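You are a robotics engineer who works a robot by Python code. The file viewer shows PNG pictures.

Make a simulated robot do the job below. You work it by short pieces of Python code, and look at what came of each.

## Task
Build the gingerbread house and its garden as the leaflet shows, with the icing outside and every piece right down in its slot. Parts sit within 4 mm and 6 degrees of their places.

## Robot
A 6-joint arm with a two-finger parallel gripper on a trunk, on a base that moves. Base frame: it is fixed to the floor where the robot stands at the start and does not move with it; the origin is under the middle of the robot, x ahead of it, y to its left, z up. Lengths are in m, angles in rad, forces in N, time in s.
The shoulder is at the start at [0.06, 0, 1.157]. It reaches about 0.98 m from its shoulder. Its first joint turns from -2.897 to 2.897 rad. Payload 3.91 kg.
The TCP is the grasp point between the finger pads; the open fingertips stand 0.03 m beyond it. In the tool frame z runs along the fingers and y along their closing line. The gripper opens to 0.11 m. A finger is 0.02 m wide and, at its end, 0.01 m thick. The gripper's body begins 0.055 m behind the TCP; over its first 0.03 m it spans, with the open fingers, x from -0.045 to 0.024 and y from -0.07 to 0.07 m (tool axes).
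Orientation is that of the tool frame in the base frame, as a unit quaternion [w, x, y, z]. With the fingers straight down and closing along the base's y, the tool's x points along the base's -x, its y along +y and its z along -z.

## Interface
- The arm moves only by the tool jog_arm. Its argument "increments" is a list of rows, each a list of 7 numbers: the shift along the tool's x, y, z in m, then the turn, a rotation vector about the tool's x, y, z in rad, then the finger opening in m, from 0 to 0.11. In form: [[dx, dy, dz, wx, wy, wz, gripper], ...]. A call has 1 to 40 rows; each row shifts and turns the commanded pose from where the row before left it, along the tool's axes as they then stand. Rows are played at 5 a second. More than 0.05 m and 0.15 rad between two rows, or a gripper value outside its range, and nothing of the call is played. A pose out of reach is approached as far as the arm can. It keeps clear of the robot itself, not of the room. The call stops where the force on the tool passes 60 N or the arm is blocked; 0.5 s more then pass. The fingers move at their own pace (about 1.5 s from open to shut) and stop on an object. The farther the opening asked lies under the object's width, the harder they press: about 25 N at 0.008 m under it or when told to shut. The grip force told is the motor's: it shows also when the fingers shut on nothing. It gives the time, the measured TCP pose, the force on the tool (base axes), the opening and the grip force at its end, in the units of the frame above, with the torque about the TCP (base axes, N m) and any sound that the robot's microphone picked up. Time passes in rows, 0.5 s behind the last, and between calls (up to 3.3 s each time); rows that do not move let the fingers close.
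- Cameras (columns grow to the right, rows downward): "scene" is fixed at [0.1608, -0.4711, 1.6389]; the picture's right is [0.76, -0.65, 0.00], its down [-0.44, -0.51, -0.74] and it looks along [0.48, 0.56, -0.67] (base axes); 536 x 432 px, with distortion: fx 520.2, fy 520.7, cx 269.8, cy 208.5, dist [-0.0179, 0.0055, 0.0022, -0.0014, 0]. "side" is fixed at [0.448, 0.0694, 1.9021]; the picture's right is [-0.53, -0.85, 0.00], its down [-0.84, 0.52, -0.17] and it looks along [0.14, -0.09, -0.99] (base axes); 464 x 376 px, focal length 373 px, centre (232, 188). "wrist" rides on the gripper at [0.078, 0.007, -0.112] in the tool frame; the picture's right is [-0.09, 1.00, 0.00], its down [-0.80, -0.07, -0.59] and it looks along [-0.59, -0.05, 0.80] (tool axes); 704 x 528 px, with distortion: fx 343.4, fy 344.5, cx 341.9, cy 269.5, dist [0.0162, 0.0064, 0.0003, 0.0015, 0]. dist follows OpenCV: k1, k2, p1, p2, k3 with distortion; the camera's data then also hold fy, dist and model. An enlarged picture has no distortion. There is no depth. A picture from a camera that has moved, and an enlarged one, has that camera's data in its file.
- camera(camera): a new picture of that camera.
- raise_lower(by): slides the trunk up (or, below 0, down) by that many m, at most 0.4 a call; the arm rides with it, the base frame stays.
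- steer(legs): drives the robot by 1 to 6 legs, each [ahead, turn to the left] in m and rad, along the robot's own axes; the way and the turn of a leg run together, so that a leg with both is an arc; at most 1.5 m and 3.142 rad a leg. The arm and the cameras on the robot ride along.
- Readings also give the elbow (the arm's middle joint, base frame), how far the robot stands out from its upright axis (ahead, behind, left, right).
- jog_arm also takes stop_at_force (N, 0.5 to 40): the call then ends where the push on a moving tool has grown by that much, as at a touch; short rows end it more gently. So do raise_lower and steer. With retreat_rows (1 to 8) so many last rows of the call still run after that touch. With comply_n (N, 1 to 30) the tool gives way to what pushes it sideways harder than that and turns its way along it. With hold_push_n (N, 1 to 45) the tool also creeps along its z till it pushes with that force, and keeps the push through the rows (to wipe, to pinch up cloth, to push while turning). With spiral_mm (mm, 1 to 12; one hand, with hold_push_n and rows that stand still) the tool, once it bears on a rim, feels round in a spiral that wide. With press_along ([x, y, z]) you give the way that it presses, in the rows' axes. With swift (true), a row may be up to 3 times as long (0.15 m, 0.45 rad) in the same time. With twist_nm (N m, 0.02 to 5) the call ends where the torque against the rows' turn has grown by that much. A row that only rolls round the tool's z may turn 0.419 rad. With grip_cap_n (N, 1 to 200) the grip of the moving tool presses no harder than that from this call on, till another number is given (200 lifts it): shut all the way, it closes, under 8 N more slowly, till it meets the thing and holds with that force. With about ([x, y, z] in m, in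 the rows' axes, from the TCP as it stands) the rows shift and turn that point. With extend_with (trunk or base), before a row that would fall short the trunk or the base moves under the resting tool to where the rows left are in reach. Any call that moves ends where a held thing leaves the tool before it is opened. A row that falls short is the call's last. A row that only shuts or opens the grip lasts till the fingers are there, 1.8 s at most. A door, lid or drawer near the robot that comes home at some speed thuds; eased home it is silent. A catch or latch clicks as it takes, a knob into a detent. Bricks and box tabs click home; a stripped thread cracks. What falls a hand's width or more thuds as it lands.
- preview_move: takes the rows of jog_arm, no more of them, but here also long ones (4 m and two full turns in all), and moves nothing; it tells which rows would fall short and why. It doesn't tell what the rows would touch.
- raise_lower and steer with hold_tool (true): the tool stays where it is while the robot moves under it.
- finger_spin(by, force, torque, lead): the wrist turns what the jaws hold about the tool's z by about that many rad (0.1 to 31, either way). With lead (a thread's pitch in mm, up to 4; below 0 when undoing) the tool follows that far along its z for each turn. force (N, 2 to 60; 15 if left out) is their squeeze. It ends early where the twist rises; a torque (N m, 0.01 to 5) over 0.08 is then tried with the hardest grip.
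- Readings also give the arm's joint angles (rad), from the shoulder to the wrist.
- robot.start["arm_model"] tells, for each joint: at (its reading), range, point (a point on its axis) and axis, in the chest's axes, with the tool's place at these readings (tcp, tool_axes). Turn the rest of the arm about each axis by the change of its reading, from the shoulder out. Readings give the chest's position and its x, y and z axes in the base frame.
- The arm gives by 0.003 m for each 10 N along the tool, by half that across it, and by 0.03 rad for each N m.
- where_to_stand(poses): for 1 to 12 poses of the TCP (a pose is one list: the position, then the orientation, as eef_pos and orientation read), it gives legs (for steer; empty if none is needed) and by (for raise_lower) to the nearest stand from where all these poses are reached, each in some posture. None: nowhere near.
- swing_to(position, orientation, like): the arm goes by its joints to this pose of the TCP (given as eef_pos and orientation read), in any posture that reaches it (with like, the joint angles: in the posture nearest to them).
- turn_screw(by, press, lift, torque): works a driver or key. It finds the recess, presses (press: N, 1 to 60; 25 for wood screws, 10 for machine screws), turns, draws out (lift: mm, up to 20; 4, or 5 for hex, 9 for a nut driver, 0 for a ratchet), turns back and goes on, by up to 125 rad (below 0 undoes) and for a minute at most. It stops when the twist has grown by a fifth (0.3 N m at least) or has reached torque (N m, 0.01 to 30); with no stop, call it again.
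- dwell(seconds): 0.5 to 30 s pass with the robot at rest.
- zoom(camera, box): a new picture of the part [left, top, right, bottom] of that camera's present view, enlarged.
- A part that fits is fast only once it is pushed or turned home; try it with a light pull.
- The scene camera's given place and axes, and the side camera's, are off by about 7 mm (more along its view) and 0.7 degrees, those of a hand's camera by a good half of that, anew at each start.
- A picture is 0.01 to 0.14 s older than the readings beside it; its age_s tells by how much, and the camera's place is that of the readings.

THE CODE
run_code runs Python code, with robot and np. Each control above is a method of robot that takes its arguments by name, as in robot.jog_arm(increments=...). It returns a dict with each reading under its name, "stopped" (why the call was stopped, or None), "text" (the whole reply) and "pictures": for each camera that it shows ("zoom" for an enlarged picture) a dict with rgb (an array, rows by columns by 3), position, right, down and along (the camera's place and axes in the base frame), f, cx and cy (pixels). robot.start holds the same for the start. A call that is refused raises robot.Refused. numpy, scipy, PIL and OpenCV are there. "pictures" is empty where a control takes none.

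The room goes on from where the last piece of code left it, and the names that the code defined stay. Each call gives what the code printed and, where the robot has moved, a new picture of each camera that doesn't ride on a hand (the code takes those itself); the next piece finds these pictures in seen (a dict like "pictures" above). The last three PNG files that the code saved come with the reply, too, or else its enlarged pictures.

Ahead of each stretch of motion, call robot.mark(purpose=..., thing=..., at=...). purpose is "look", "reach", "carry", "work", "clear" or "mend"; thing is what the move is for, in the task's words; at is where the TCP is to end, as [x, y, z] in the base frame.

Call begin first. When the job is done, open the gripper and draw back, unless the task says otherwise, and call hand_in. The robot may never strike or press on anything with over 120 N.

Request:
begin()

```text
The code runs in /workdir/runs/start0.
time_s: 0.0
eef_pos: [0.4176, 0.1039, 1.224]
orientation: [0.001, 0.0, 1.0, 0.0]
ft_force: [-1.2, -0.4, 0.3]
wrist_torque: [0.05, 0.01, -0.03]
finger_gap: 0.11
grip_force: 0.0
joint angles: [-0.283, -0.038, 0.0, 2.065, 0.0, 1.115, 0.283]
elbow: [0.08, 0.0067, 1.5588]
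trunk travel left (down, up): [-0.582, 0.028]
robot x, y, heading: [0.0033, 0.0012, -0.001]
stands out: [0.467, 0.26, 0.263, 0.263]
chest position: [-0.0, -0.0, 1.1564]
chest axes: [[1.0, 0.0, -0.0001], [0.0, 1.0, 0.0], [0.0001, 0.0, 1.0]]
at 0 s; pictures: scene, side
```

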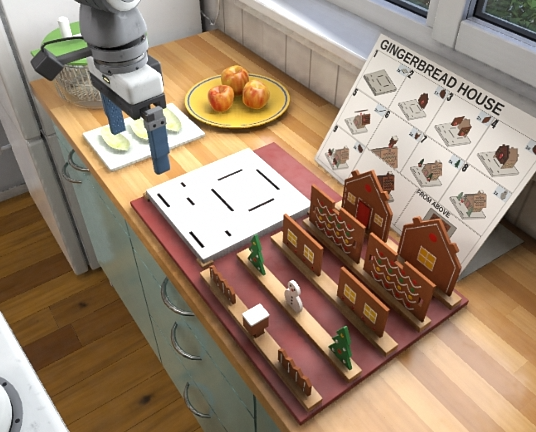

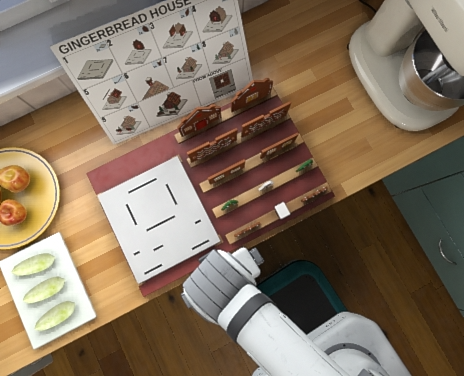

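```python
from PIL import Image
import os
print(robot.start.keys())
print(robot.start['arm_model'])
def save(p,name):
    Image.fromarray(np.asarray(p['rgb']).astype(np.uint8)).save(name)
r=robot.zoom(camera='side',box=[45,0,255,150]); p=r['pictures']['zoom']; print(r['text']); print({k:v for k,v in p.items() if k!='rgb'}, p['rgb'].shape); save(p,'a.png')
r=robot.zoom(camera='scene',box=[310,25,536,225]); p=r['pictures']['zoom']; save(p,'b.png')
r=robot.camera(camera='wrist'); p=r['pictures']['wrist']; save(p,'c.png');print({k:v for k,v in p.items() if k!='rgb'}, p['rgb'].shape)
```

```text
dict_keys(['stopped', 'text', 'time_s', 'eef_pos', 'orientation', 'ft_force', 'wrist_torque', 'finger_gap', 'grip_force', 'joint angles', 'elbow', 'trunk travel left (down, up)', 'robot x, y, heading', 'stands out', 'chest position', 'chest axes', 'pictures', 'arm_model'])
{'at': [-0.28309, -0.03787, 0.0, 2.0649, 0.0, 1.11474, 0.28327], 'range': [[-2.86234, 2.86234], [-1.46608, 2.05949], [0.0, 0.0], [0.03491, 2.56563], [-2.86234, 2.86234], [-2.00713, 2.00713], [-3.00197, 3.00197]], 'point': [[0.0599, 0.0, -0.1598], [0.0599, 0.0, 0.0002], [0.0556, -0.0013, 0.1201], [0.0816, 0.0063, 0.4013], [0.1997, 0.0406, 0.3831], [0.4166, 0.1037, 0.2723], [0.4166, 0.1037, 0.2023]], 'axis': [[0.0001, 0.0, -1.0], [-0.2794, 0.9602, 0.0], [0.0, 0.0, 0.0], [-0.2794, 0.9602, 0.0], [0.862, 0.2508, -0.4405], [-0.2794, 0.9602, 0.0], [0.0, -0.0001, -1.0]], 'slides': [False, False, False, False, False, False, False], 'tcp': [0.4166, 0.1037, 0.0673], 'tool_axes': [[-1.0, 0.0001, 0.0], [0.0001, 1.0, -0.0001], [0.0, -0.0001, -1.0]]}
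2.21 times; it has an f, cx and cy of its own
{'position': array([0.448 , 0.0694, 1.9021]), 'right': array([-0.5302, -0.8479,  0.    ]), 'down': array([-0.8357,  0.5225, -0.1694]), 'along': array([ 0.1436, -0.0898, -0.9856]), 'f': 825.1, 'cx': 413.2, 'cy': 415.4, 'age_s': 0.03} (376, 464, 3)
{'position': array([0.3382, 0.1106, 1.3349]), 'right': array([ 8.88e-02,  9.96e-01, -1.00e-04]), 'down': array([ 0.8017, -0.0713,  0.5935]), 'along': array([ 0.5911, -0.0529, -0.8049]), 'f': 343.4, 'cx': 341.9, 'cy': 269.5, 'fy': 344.5, 'dist': array([0.0162, 0.0064, 0.0003, 0.0015, 0.    ]), 'model': 'radial', 'age_s': 0.046} (528, 704, 3)
at 0 s; pictures: a.png, b.png, c.png
```

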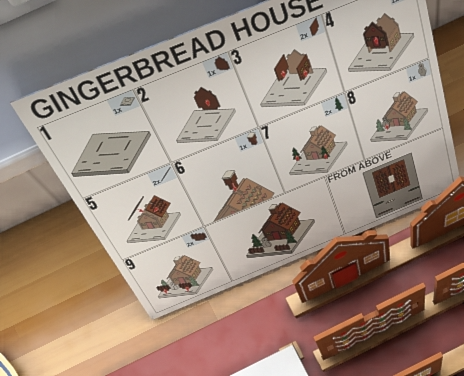

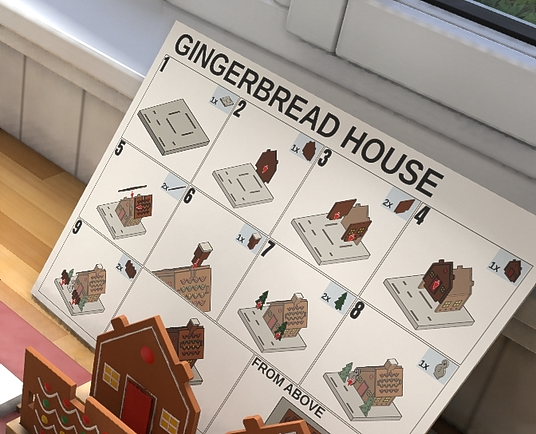

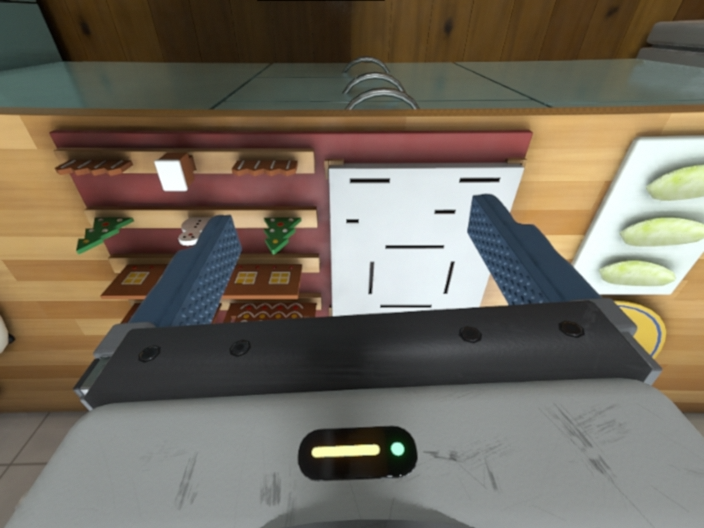

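```python
def Z(cam,box):
    r=robot.zoom(camera=cam,box=[float(b) for b in box]); return r['pictures']['zoom']
def up(p,s=2):
    im=Image.fromarray(np.asarray(p['rgb']).astype(np.uint8)); return im.resize((int(im.width*s),int(im.height*s)),Image.LANCZOS)
def grid(ims,n):
    w=max(i.width for i in ims);h=max(i.height for i in ims)
    G=Image.new('RGB',(w*n,h*((len(ims)+n-1)//n)))
    for k,i in enumerate(ims): G.paste(i,((k%n)*w,(k//n)*h))
    return G
def ZC(cam,c,w):
    ar={'scene':432/536,'side':376/464,'wrist':528/704}[cam]
    return Z(cam,[c[0]-w/2,c[1]-w*ar/2,c[0]+w/2,c[1]+w*ar/2])
grid([up(ZC('scene',c,70),1.3) for c in [(383,80),(415,100),(456,125),(500,155)]],2).save('a.png')
grid([up(ZC('scene',c,70),1.3) for c in [(360,118),(388,150),(427,168),(472,196)]],2).save('b.png')
grid([up(ZC('side',c,56),1.5) for c in [(127,122),(170,103),(220,82),(150,86)]],2).save('c.png')
```

```text
at 0 s; pictures: a.png, b.png, c.png
```

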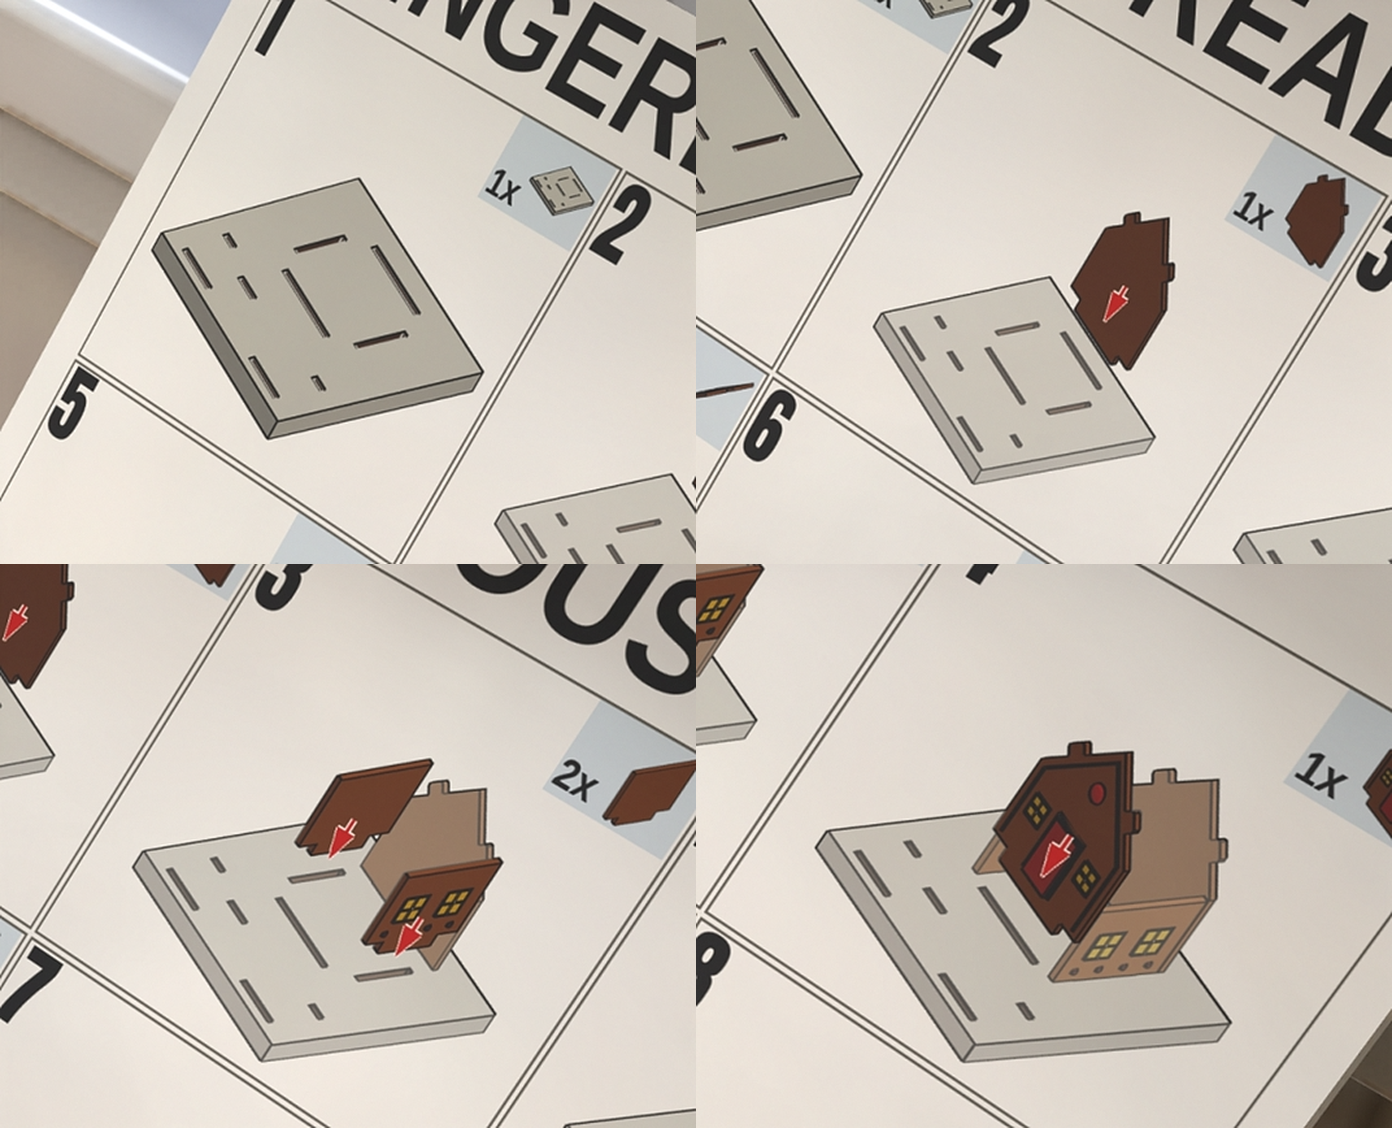

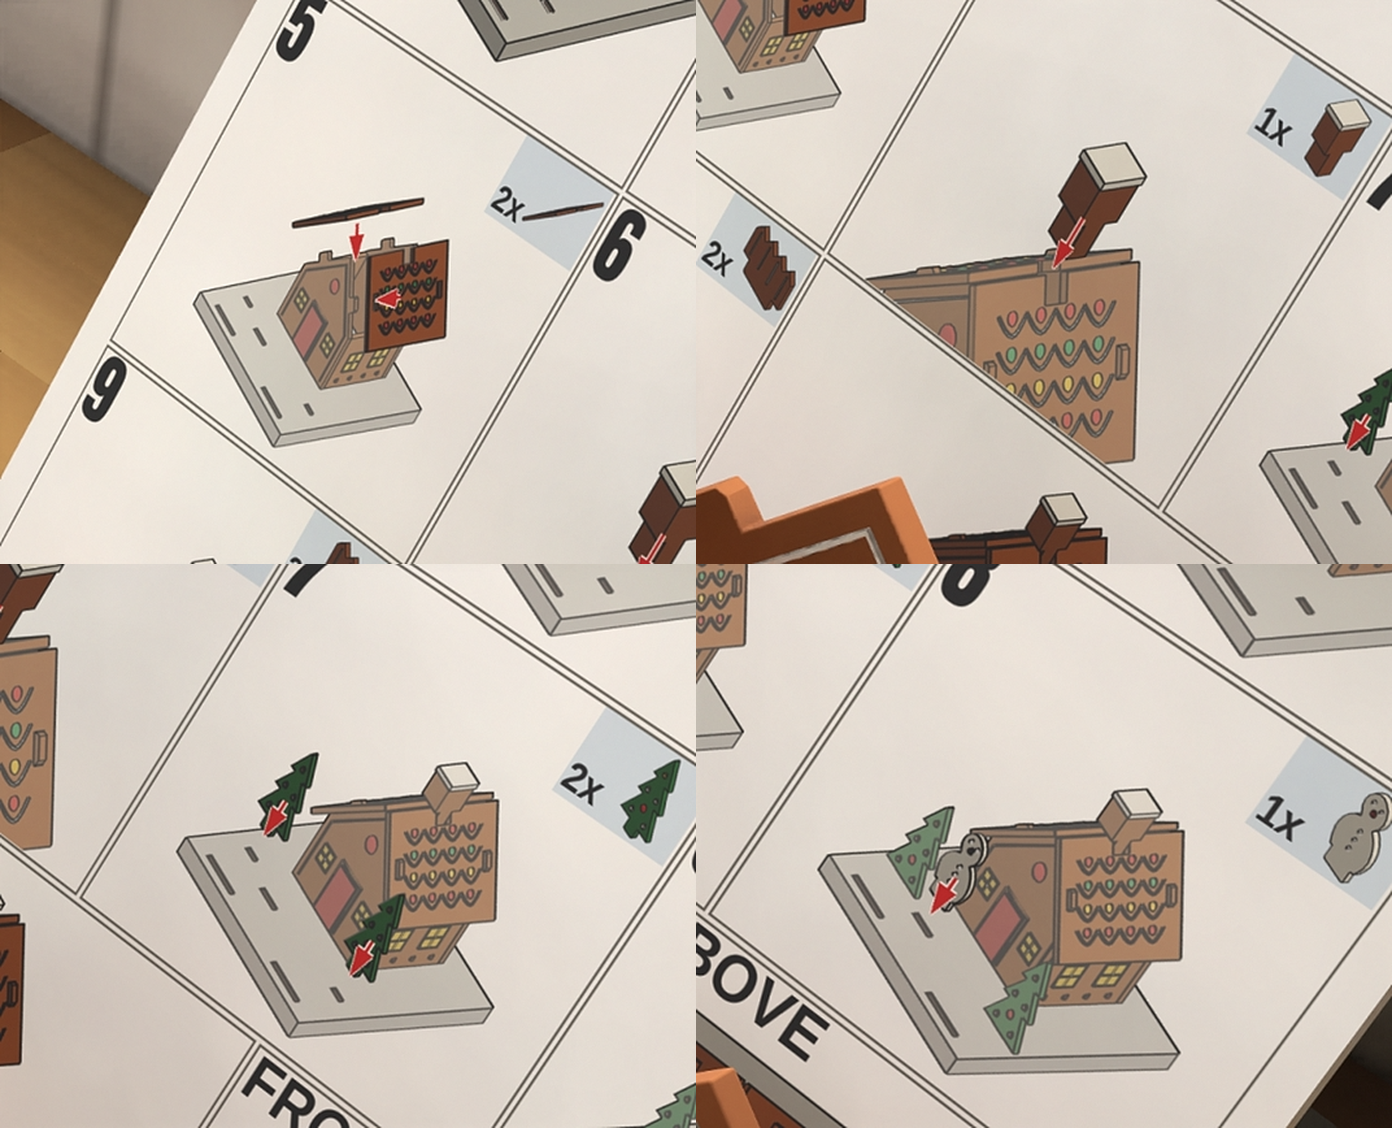

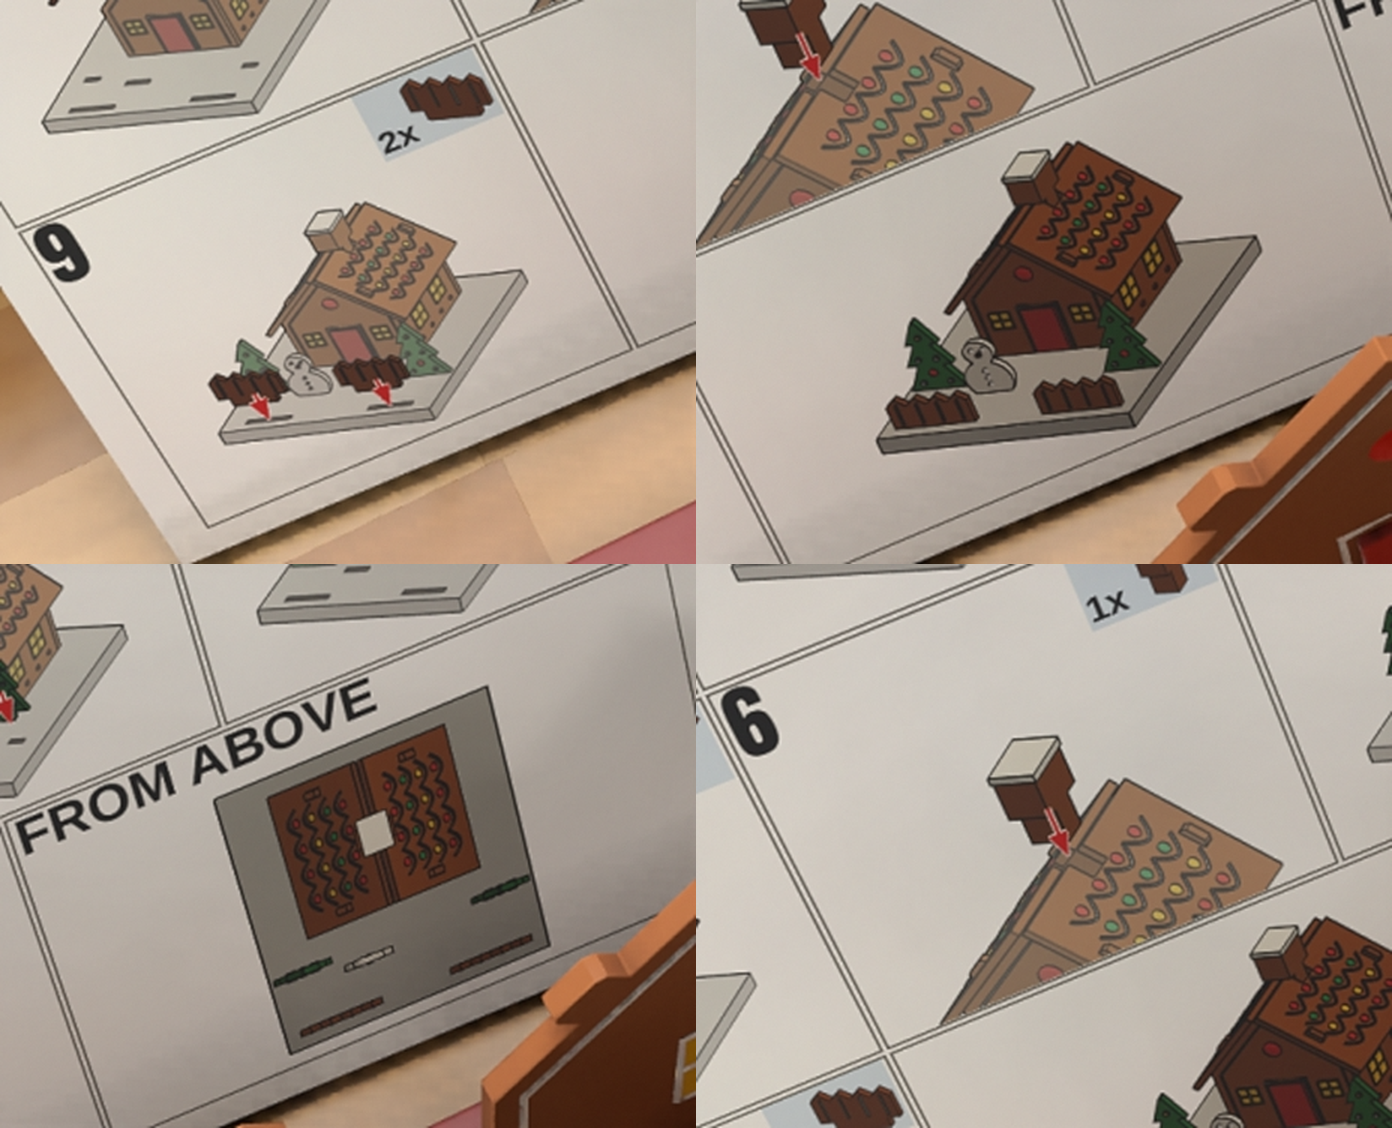

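```python
grid([up(ZC('scene',c,100),1.4) for c in [(360,210),(425,255),(335,222),(397,277)]],2).save('a.png')
grid([up(ZC('scene',c,90),1.4) for c in [(303,248),(363,303),(237,270),(275,310)]],2).save('b.png')
grid([up(ZC('scene',(318,365),100),1.4),up(ZC('scene',(228,203),180),1.4),up(ZC('side',(158,220),170),1.6),up(ZC('side',(255,165),210),1.6)],2).save('c.png')
```

```text
at 0 s; pictures: a.png, b.png, c.png
```

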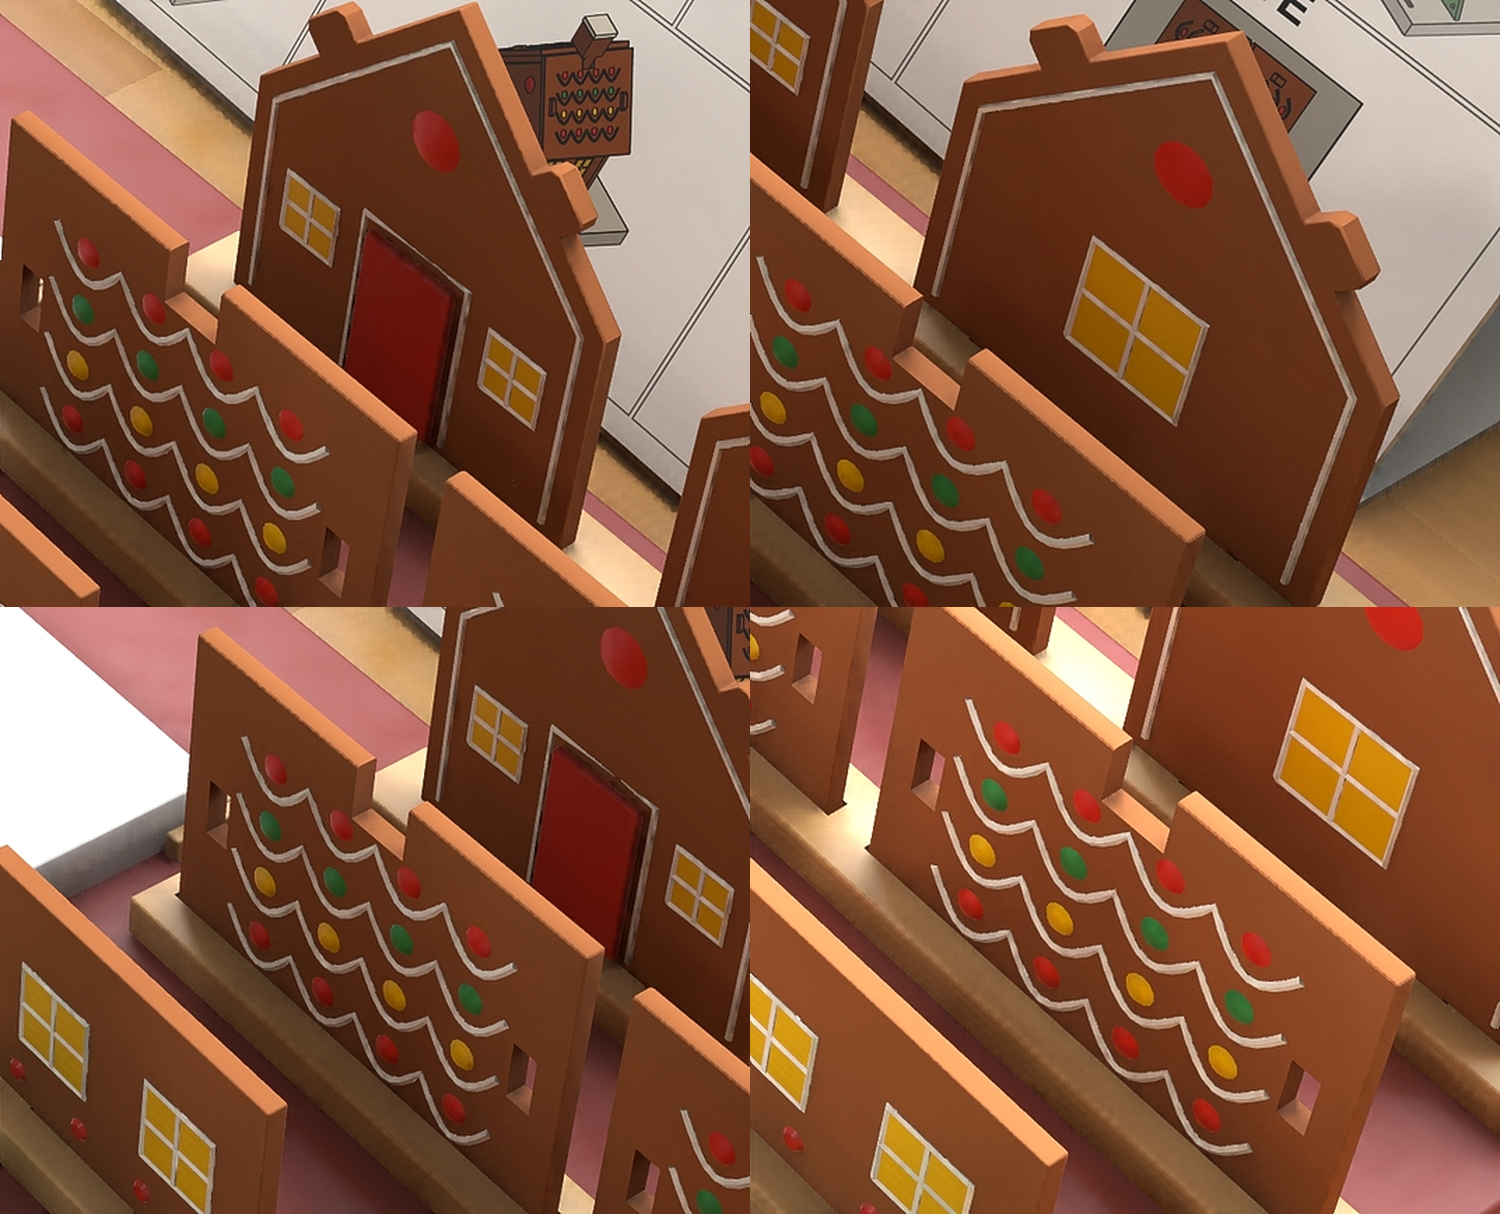

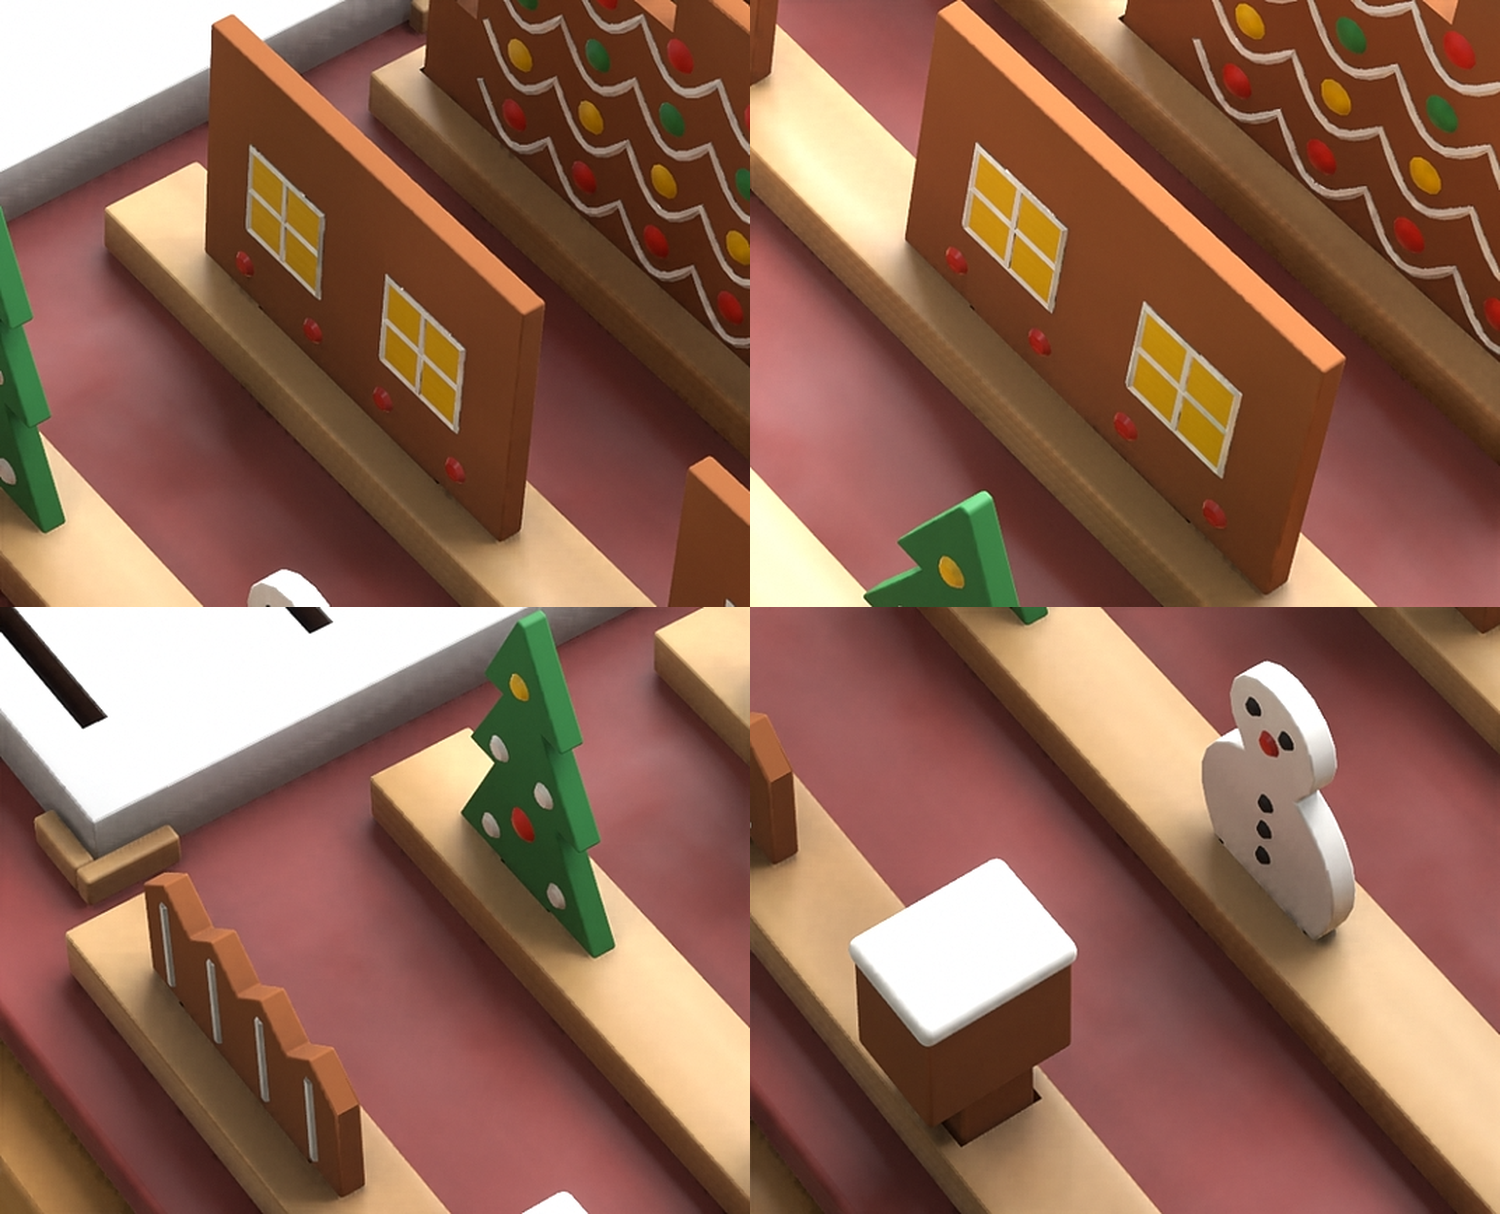

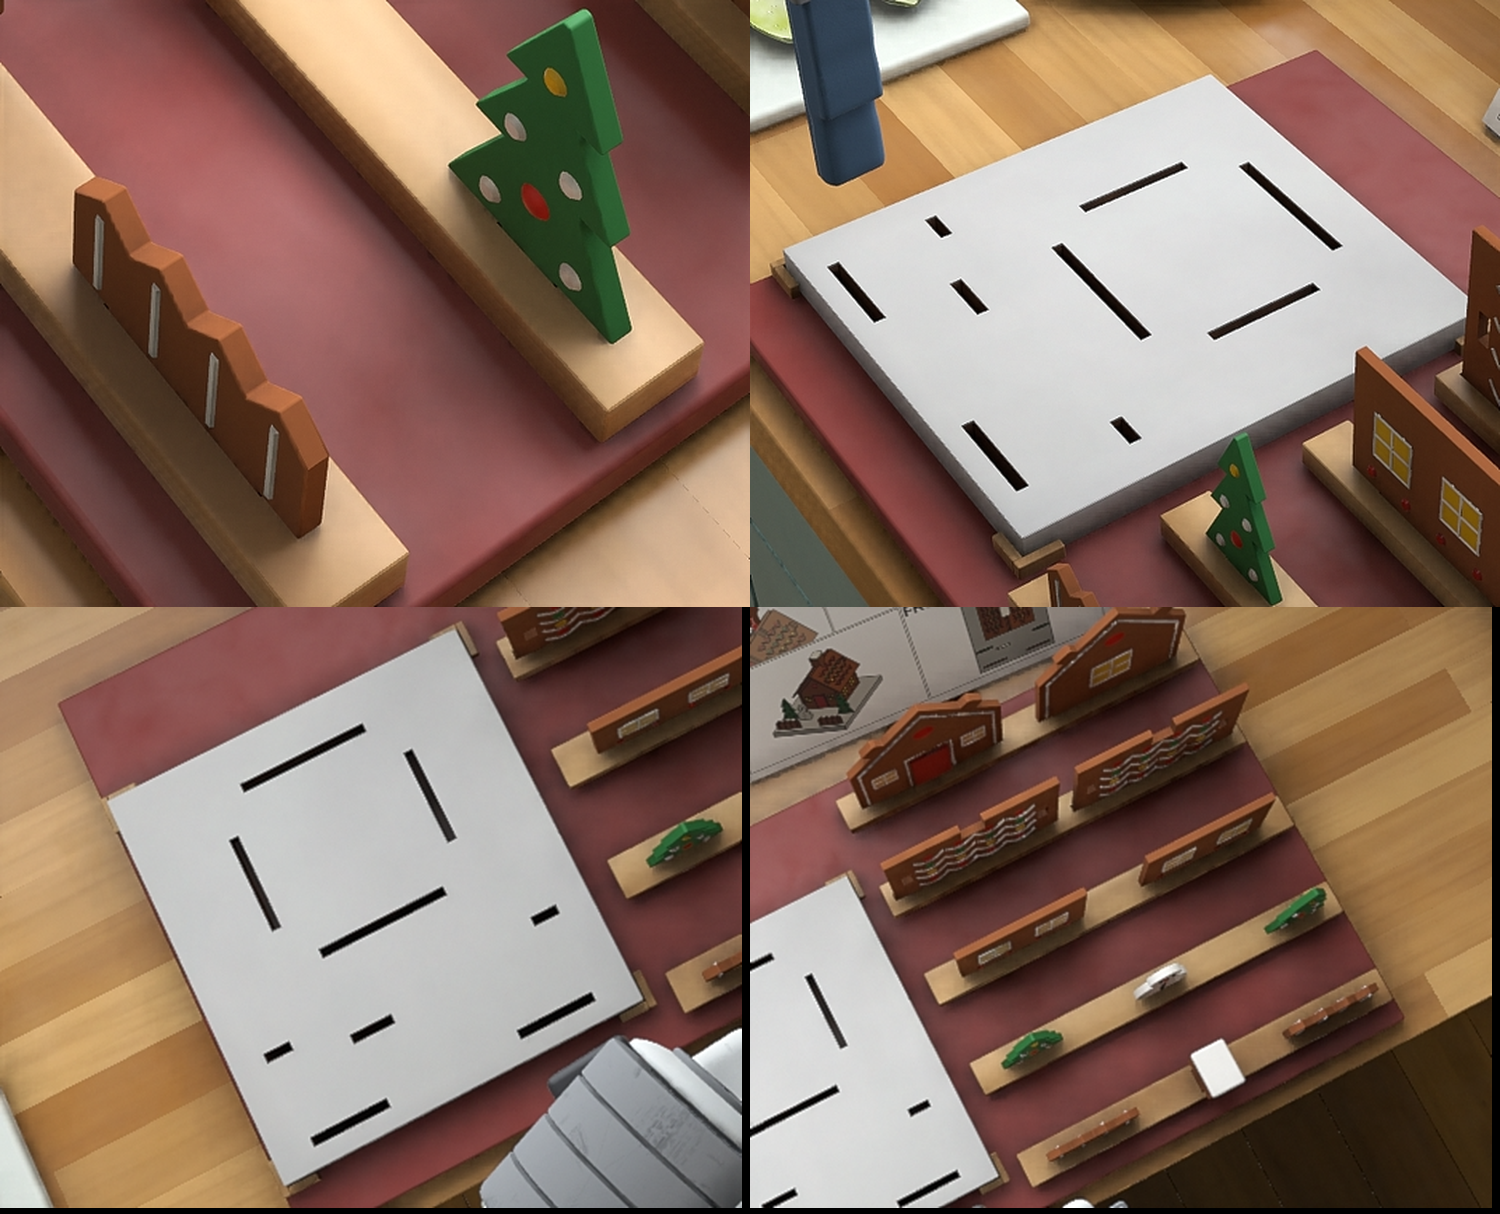

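```python
import cv2
from scipy.spatial.transform import Rotation as Rot, Slerp
from scipy.optimize import least_squares
from scipy import ndimage as ndi
from PIL import ImageDraw
np.set_printoptions(precision=4,suppress=True,linewidth=160)
SZ={'scene':(536,432),'side':(464,376),'wrist':(704,528)}
base={'scene':robot.start['pictures']['scene'],'side':robot.start['pictures']['side']}
r=robot.camera(camera='wrist'); base['wrist']=r['pictures']['wrist']; print(r['text'], r.keys())
for c in base: print(c,{k:v for k,v in base[c].items() if k!='rgb'})
def q2R(q): return Rot.from_quat([q[1],q[2],q[3],q[0]]).as_matrix()
def R2q(R):
    q=Rot.from_matrix(R).as_quat(); return [float(q[3]),float(q[0]),float(q[1]),float(q[2])]
def orth(R):
    u,s,v=np.linalg.svd(R); return u@v
def camR(p): return orth(np.array([p['right'],p['down'],p['along']]).T)
r=robot.zoom(camera='wrist',box=[310,150,540,322.5]); print(r['text'], r.keys()); pw=r['pictures']['zoom']; print({k:v for k,v in pw.items() if k!='rgb'})
up(pw,1.5).save('a.png')
up(Z('wrist',[40,120,340,345]),1.5).save('b.png')
up(ZC('scene',(125,110),170),2).save('c.png')
```

```text
taken dict_keys(['stopped', 'text', 'taken', 'pictures'])
scene {'position': array([ 0.1608, -0.4711,  1.6389]), 'right': array([ 0.7593, -0.6507,  0.    ]), 'down': array([-0.4379, -0.511 , -0.7397]), 'along': array([ 0.4813,  0.5617, -0.673 ]), 'f': 520.2, 'cx': 269.8, 'cy': 208.5, 'fy': 520.7, 'dist': array([-0.0179,  0.0055,  0.0022, -0.0014,  0.    ]), 'model': 'radial', 'age_s': 0.05}
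side {'position': array([0.448 , 0.0694, 1.9021]), 'right': array([-0.5302, -0.8479,  0.    ]), 'down': array([-0.8357,  0.5225, -0.1694]), 'along': array([ 0.1436, -0.0898, -0.9856]), 'f': 373.4, 'cx': 232.0, 'cy': 188.0, 'age_s': 0.03}
wrist {'position': array([0.3382, 0.1106, 1.3349]), 'right': array([ 0.0888,  0.996 , -0.0001]), 'down': array([ 0.8017, -0.0713,  0.5935]), 'along': array([ 0.5911, -0.0529, -0.8049]), 'f': 343.4, 'cx': 341.9, 'cy': 269.5, 'fy': 344.5, 'dist': array([0.0162, 0.0064, 0.0003, 0.0015, 0.    ]), 'model': 'radial', 'age_s': 0.046}
3.06 times; it has an f, cx and cy of its own dict_keys(['stopped', 'text', '3.06 times; it has an f, cx and cy of its own', 'pictures'])
{'position': array([0.3382, 0.1106, 1.3349]), 'right': array([ 0.0888,  0.996 , -0.0001]), 'down': array([ 0.8017, -0.0713,  0.5935]), 'along': array([ 0.5911, -0.0529, -0.8049]), 'f': 1049.4, 'cx': 100.5, 'cy': 363.2, 'age_s': 0.046}
at 0 s; pictures: a.png, b.png, c.png
```

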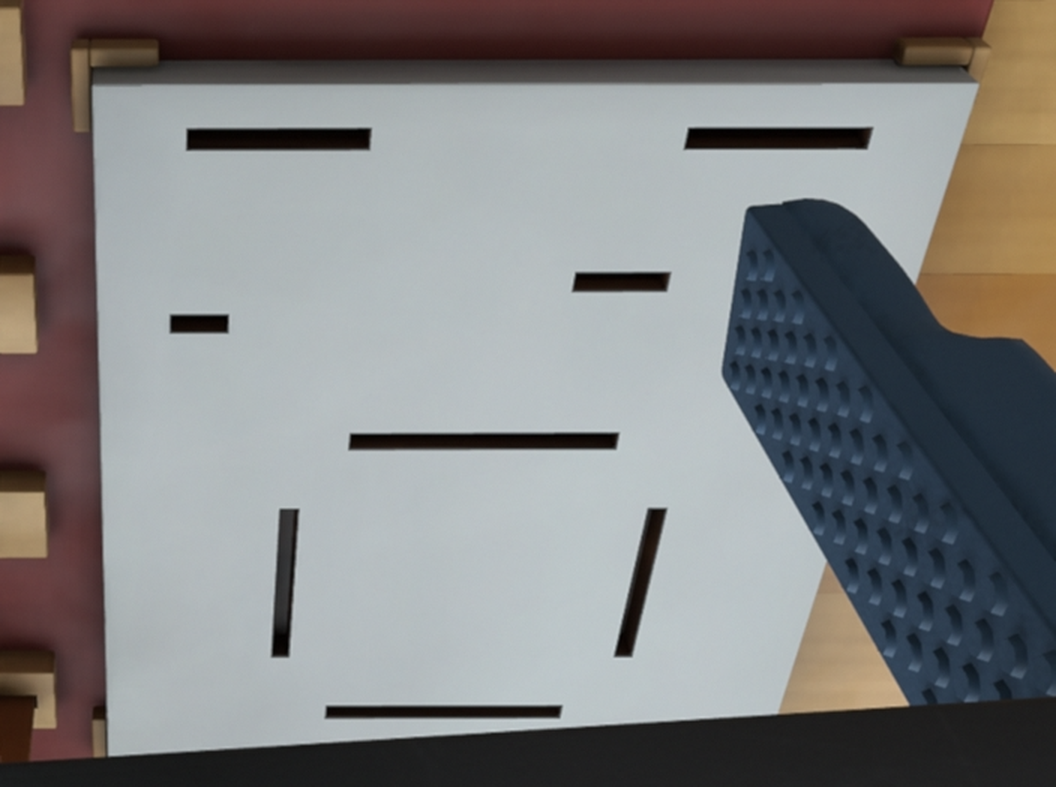

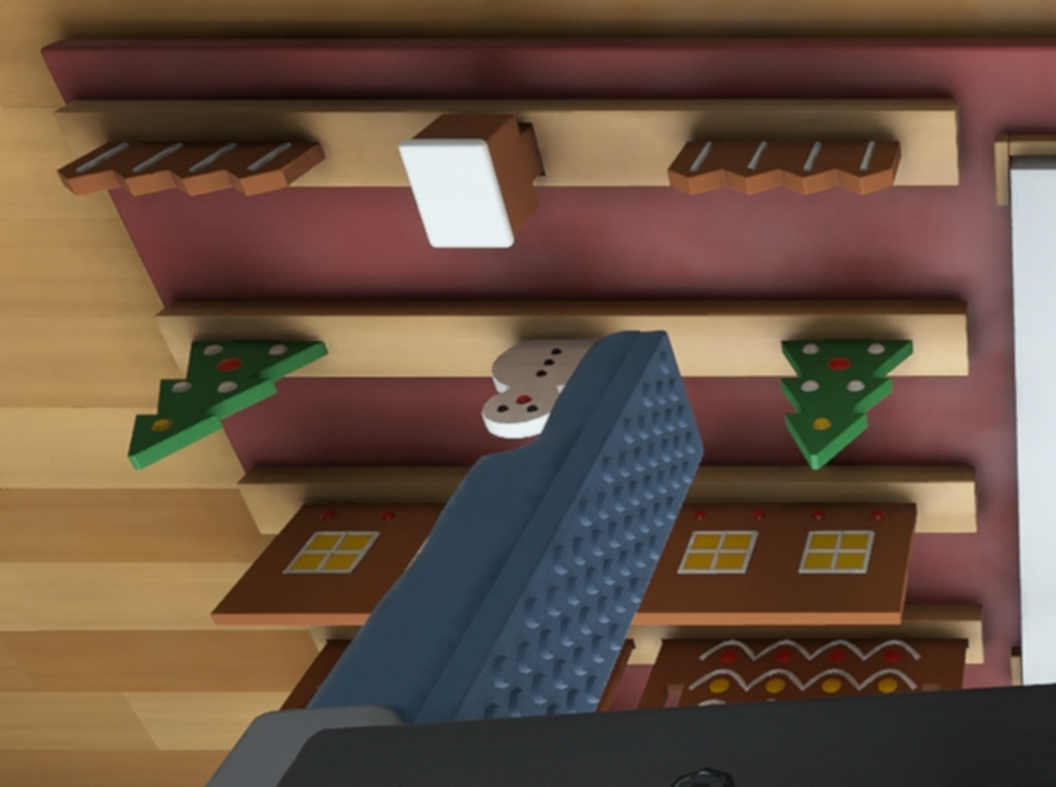

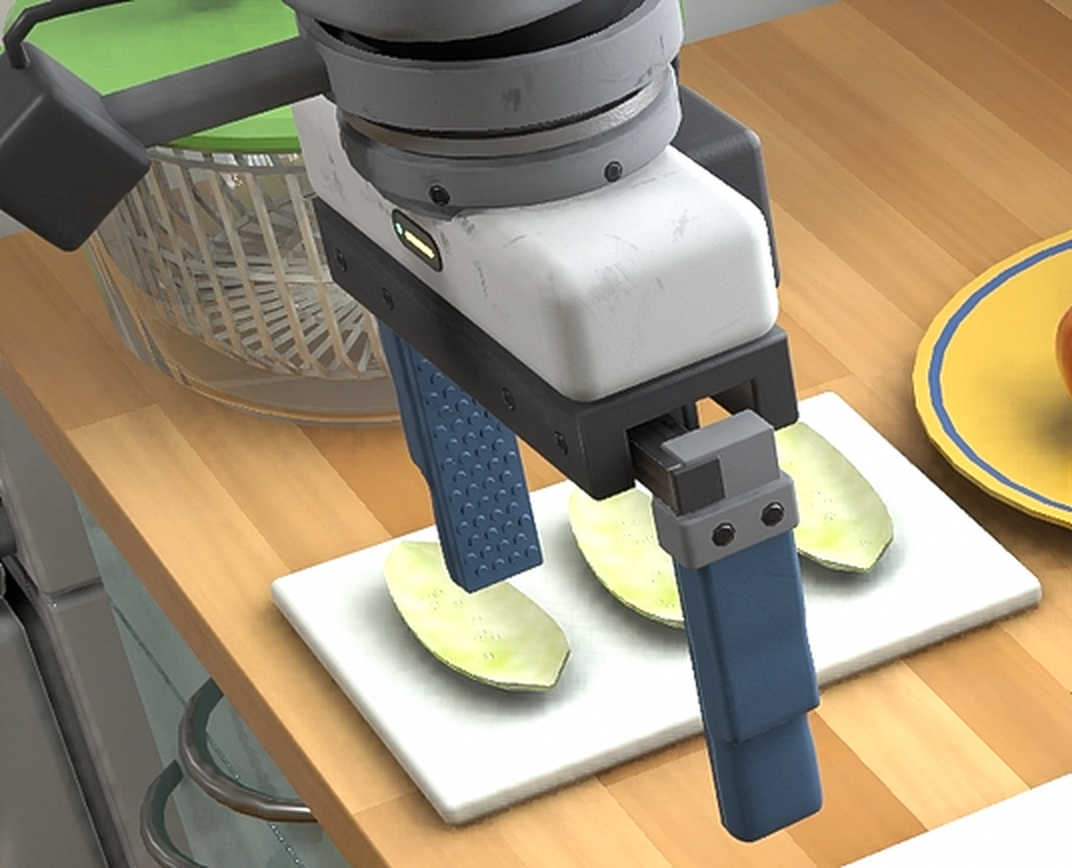

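```python
def nrm(p,uv):
    uv=np.asarray(uv,float); return np.stack([(uv[...,0]-p['cx'])/p['f'],(uv[...,1]-p['cy'])/p['f']],-1)
def pix(p,n):
    n=np.asarray(n,float); return np.stack([n[...,0]*p['f']+p['cx'],n[...,1]*p['f']+p['cy']],-1)
def projn(C,X):
    R,t=C; Y=(np.asarray(X,float)-t)@R; return Y[...,:2]/Y[...,2:3]
def rayd(C,n):
    n=np.asarray(n,float); d=np.concatenate([n,np.ones(n.shape[:-1]+(1,))],-1)@C[0].T; return d/np.linalg.norm(d,axis=-1,keepdims=True)
def tri(obs):
    A=np.zeros((3,3));b=np.zeros(3)
    for C,n in obs:
        d=rayd(C,n);M=np.eye(3)-np.outer(d,d);A+=M;b+=M@C[1]
    X=np.linalg.solve(A,b)
    return X,[float(np.linalg.norm(np.cross(X-C[1],rayd(C,n)))) for C,n in obs]
def hit(C,n,p0,nv):
    d=rayd(C,n); nv=np.asarray(nv,float); s=((np.asarray(p0)-C[1])@nv)/(d@nv); return C[1]+d*np.asarray(s)[...,None]
NOM={c:(camR(base[c]),np.array(base[c]['position'])) for c in base}
coarse={'back':{'scene':(268,180),'side':(144,185)},'front':{'scene':(222.5,200),'side':(160.5,223)},
'left':{'scene':(230,175),'side':(131,214.5)},'right':{'scene':(261,204.5),'side':(171.5,194)},
'fenceL':{'scene':(163.5,200),'side':(153,269)},'fenceR':{'scene':(197,239.5),'side':(200,244.5)},
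'treeL':{'scene':(183,184.5),'side':(136.5,253)},'treeR':{'scene':(228,233),'side':(198,221.5)},'snow':{'scene':(190.5,201),'side':(158,248)}}
S0={}
for k,v in coarse.items():
    X,e=tri([(NOM[c],nrm(base[c],v[c])) for c in v]); S0[k]=X; print(k,X,e, pix(base['wrist'],projn(NOM['wrist'],X)))
def zoom_at(cam,C,X,mag=6):
    W,H=SZ[cam]; b=base[cam]; n=projn(C,X)
    if 'dist' in b:
        k1,k2,p1,p2,_=b['dist']; r2=n@n; x,y=n
        n=n*(1+k1*r2+k2*r2*r2)+np.array([2*p1*x*y+p2*(r2+2*x*x),p1*(r2+2*y*y)+2*p2*x*y])
    c=pix(b,n); w=W/mag;h=H/mag
    cx=np.clip(c[0],w/2,W-w/2);cy=np.clip(c[1],h/2,H-h/2)
    return Z(cam,[cx-w/2,cy-h/2,cx+w/2,cy+h/2])
def samp(img,uv):
    uv=np.asarray(uv)
    if img.ndim==2: return ndi.map_coordinates(img,[uv[...,1]-0.5,uv[...,0]-0.5],order=1,mode='nearest')
    return np.stack([samp(img[...,k],uv) for k in range(3)],-1)
def fitline(P):
    P=np.asarray(P);keep=np.ones(len(P),bool)
    for it in range(4):
        m=P[keep].mean(0);u,s,v=np.linalg.svd(P[keep]-m);n=v[1];d=(P-m)@n
        keep=np.abs(d)<max(0.3,2.5*1.48*np.median(np.abs(d)))
    return np.array([n[0],n[1],-n@m])
def edgepts(img,a,b,w=4,trim=0.15,N=None,sig=0.8):
    a=np.asarray(a,float);b=np.asarray(b,float);L=np.linalg.norm(b-a);d=(b-a)/L;n=np.array([-d[1],d[0]])
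    ts=np.linspace(trim,1-trim,N or max(5,int(L*(1-2*trim)/2)));ss=np.arange(-w-2,w+2.01,0.25)
    G=a+ts[:,None,None]*(b-a)+ss[None,:,None]*n
    V=samp(img,G)
    if V.ndim==2: V=V[...,None]
    g=np.linalg.norm(ndi.gaussian_filter1d(V,sig*4,axis=1,order=1,mode='nearest'),axis=-1)
    g[:,:7]*=0;g[:,-7:]*=0
    i=np.clip(g.argmax(1),1,len(ss)-2);k=np.arange(len(ts))
    den=g[k,i-1]-2*g[k,i]+g[k,i+1]; den[den==0]=-1e-9
    s=ss[i]+0.25*np.clip(0.5*(g[k,i-1]-g[k,i+1])/den,-1,1)
    return a+ts[:,None]*(b-a)+s[:,None]*n, g[k,i]*4, s
def inter(l1,l2):
    x=np.cross(l1,l2);return x[:2]/x[2]
yaw0=-0.089
def Rz(a): return Rot.from_rotvec([0,0,a]).as_matrix()
SL={'back':(0.008,0.084),'front':(0.008,0.084),'left':(0.062,0.008),'right':(0.062,0.008),'fenceL':(0.008,0.05),'fenceR':(0.008,0.05),'treeL':(0.008,0.017),'treeR':(0.008,0.017),'snow':(0.008,0.027)}
SG=np.array([[-1,-1],[1,-1],[1,1],[-1,1]])
def slotcorners(c,sz,yaw): return np.array([c+Rz(yaw)@np.array([s[0]*sz[0]/2,s[1]*sz[1]/2,0]) for s in SG])
def measure_slot(cam,C,X4,mag=6,p=None):
    if p is None: p=zoom_at(cam,C,X4.mean(0),mag)
    img=p['rgb'].astype(float); g=img[...,2]
    P=pix(p,projn(C,X4)); c=P.mean(0)
    x0,y0=np.maximum(c-60,0).astype(int);x1,y1=(c+60).astype(int)
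    th=0.55*np.percentile(g[y0:y1,x0:x1],70)
    lab,n=ndi.label(g<th); A=cv2.contourArea(P.astype(np.float32));best=None
    for i,sl in enumerate(ndi.find_objects(lab)):
        m=lab[sl]==i+1;a=m.sum()
        if a<0.5*A or a>1.8*A: continue
        yy,xx=np.nonzero(m);cc=np.array([xx.mean()+sl[1].start+.5,yy.mean()+sl[0].start+.5]);d=np.linalg.norm(cc-c)
        if best is None or d<best[0]: best=(d,cc,np.c_[xx+sl[1].start+.5,yy+sl[0].start+.5])
    if best is None: return None,p,None
    P=P-c+best[1]; pts=best[2]; L=[]
    for i in range(4):
        d=P[(i+1)%4]-P[i];d/=np.linalg.norm(d);n=np.array([-d[1],d[0]])
        if n@(P[i]-best[1])<0:n=-n
        L.append(np.r_[n,-(np.percentile(pts@n,99.5)+0.2)])
    P=np.array([inter(L[i-1],L[i]) for i in range(4)])
    for it in range(2):
        L2=[]
        for i in range(4):
            e,_,_=edgepts(g,P[i],P[(i+1)%4],w=3,trim=0.2 if np.linalg.norm(P[i]-P[(i+1)%4])<60 else 0.08)
            if np.linalg.norm(P[i]-P[(i+1)%4])>60: L2.append(fitline(e))
            else: L2.append(np.r_[L[i][:2],-np.median(e@L[i][:2])])
        P=np.array([inter(L2[i-1],L2[i]) for i in range(4)])
    return nrm(p,P),p,P
def crop_draw(p,P,s=2,m=25,polys=None):
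    im=up(p,s);d=ImageDraw.Draw(im)
    for q in P: d.ellipse([q[0]*s-2,q[1]*s-2,q[0]*s+2,q[1]*s+2],fill=(255,0,0))
    lo=(P.min(0)-m)*s;hi=(P.max(0)+m)*s
    return im.crop((int(lo[0]),int(lo[1]),int(hi[0]),int(hi[1])))
SOBS={}
for cam,fn in zip(['scene','side','wrist'],'abc'):
    ims=[]
    for k in S0:
        n,p,P=measure_slot(cam,NOM[cam],slotcorners(S0[k],SL[k],yaw0))
        if n is None: print('fail',cam,k);continue
        SOBS[(cam if cam!='wrist' else 'w0',k)]=n; ims.append(crop_draw(p,P,1.2))
    grid(ims,3).save(fn+'.png')
```

```text
back [0.7119 0.1733 0.9492] [0.0029747039287541695, 0.0029747039287543174] [404.1746 312.5584]
front [0.604  0.1872 0.9459] [0.003680291555927415, 0.003680291555927391] [415.5443 252.3812]
left [0.663  0.24   0.9476] [0.003306934720419342, 0.003306934720419371] [450.9466 284.1915]
right [0.6536 0.1254 0.947 ] [0.00370989030285912, 0.0037098903028591284] [371.4039 284.3884]
fenceL [0.5132 0.2608 0.9487] [0.004833391960375816, 0.004833391960375855] [481.5524 185.2733]
fenceR [0.5033 0.1302 0.9437] [0.004597845794259962, 0.0045978457942602155] [370.5091 184.9813]
treeL [0.5696 0.2762 0.949 ] [0.004492335828401739, 0.004492335828401843] [487.1554 226.1847]
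treeR [0.5558 0.1042 0.9464] [0.004350175976559035, 0.004350175976559029] [352.0562 226.2336]
snow [0.5522 0.224  0.9482] [0.004001117283126004, 0.00400111728312604] [446.9223 216.989 ]
at 0 s; pictures: a.png, b.png, c.png
```

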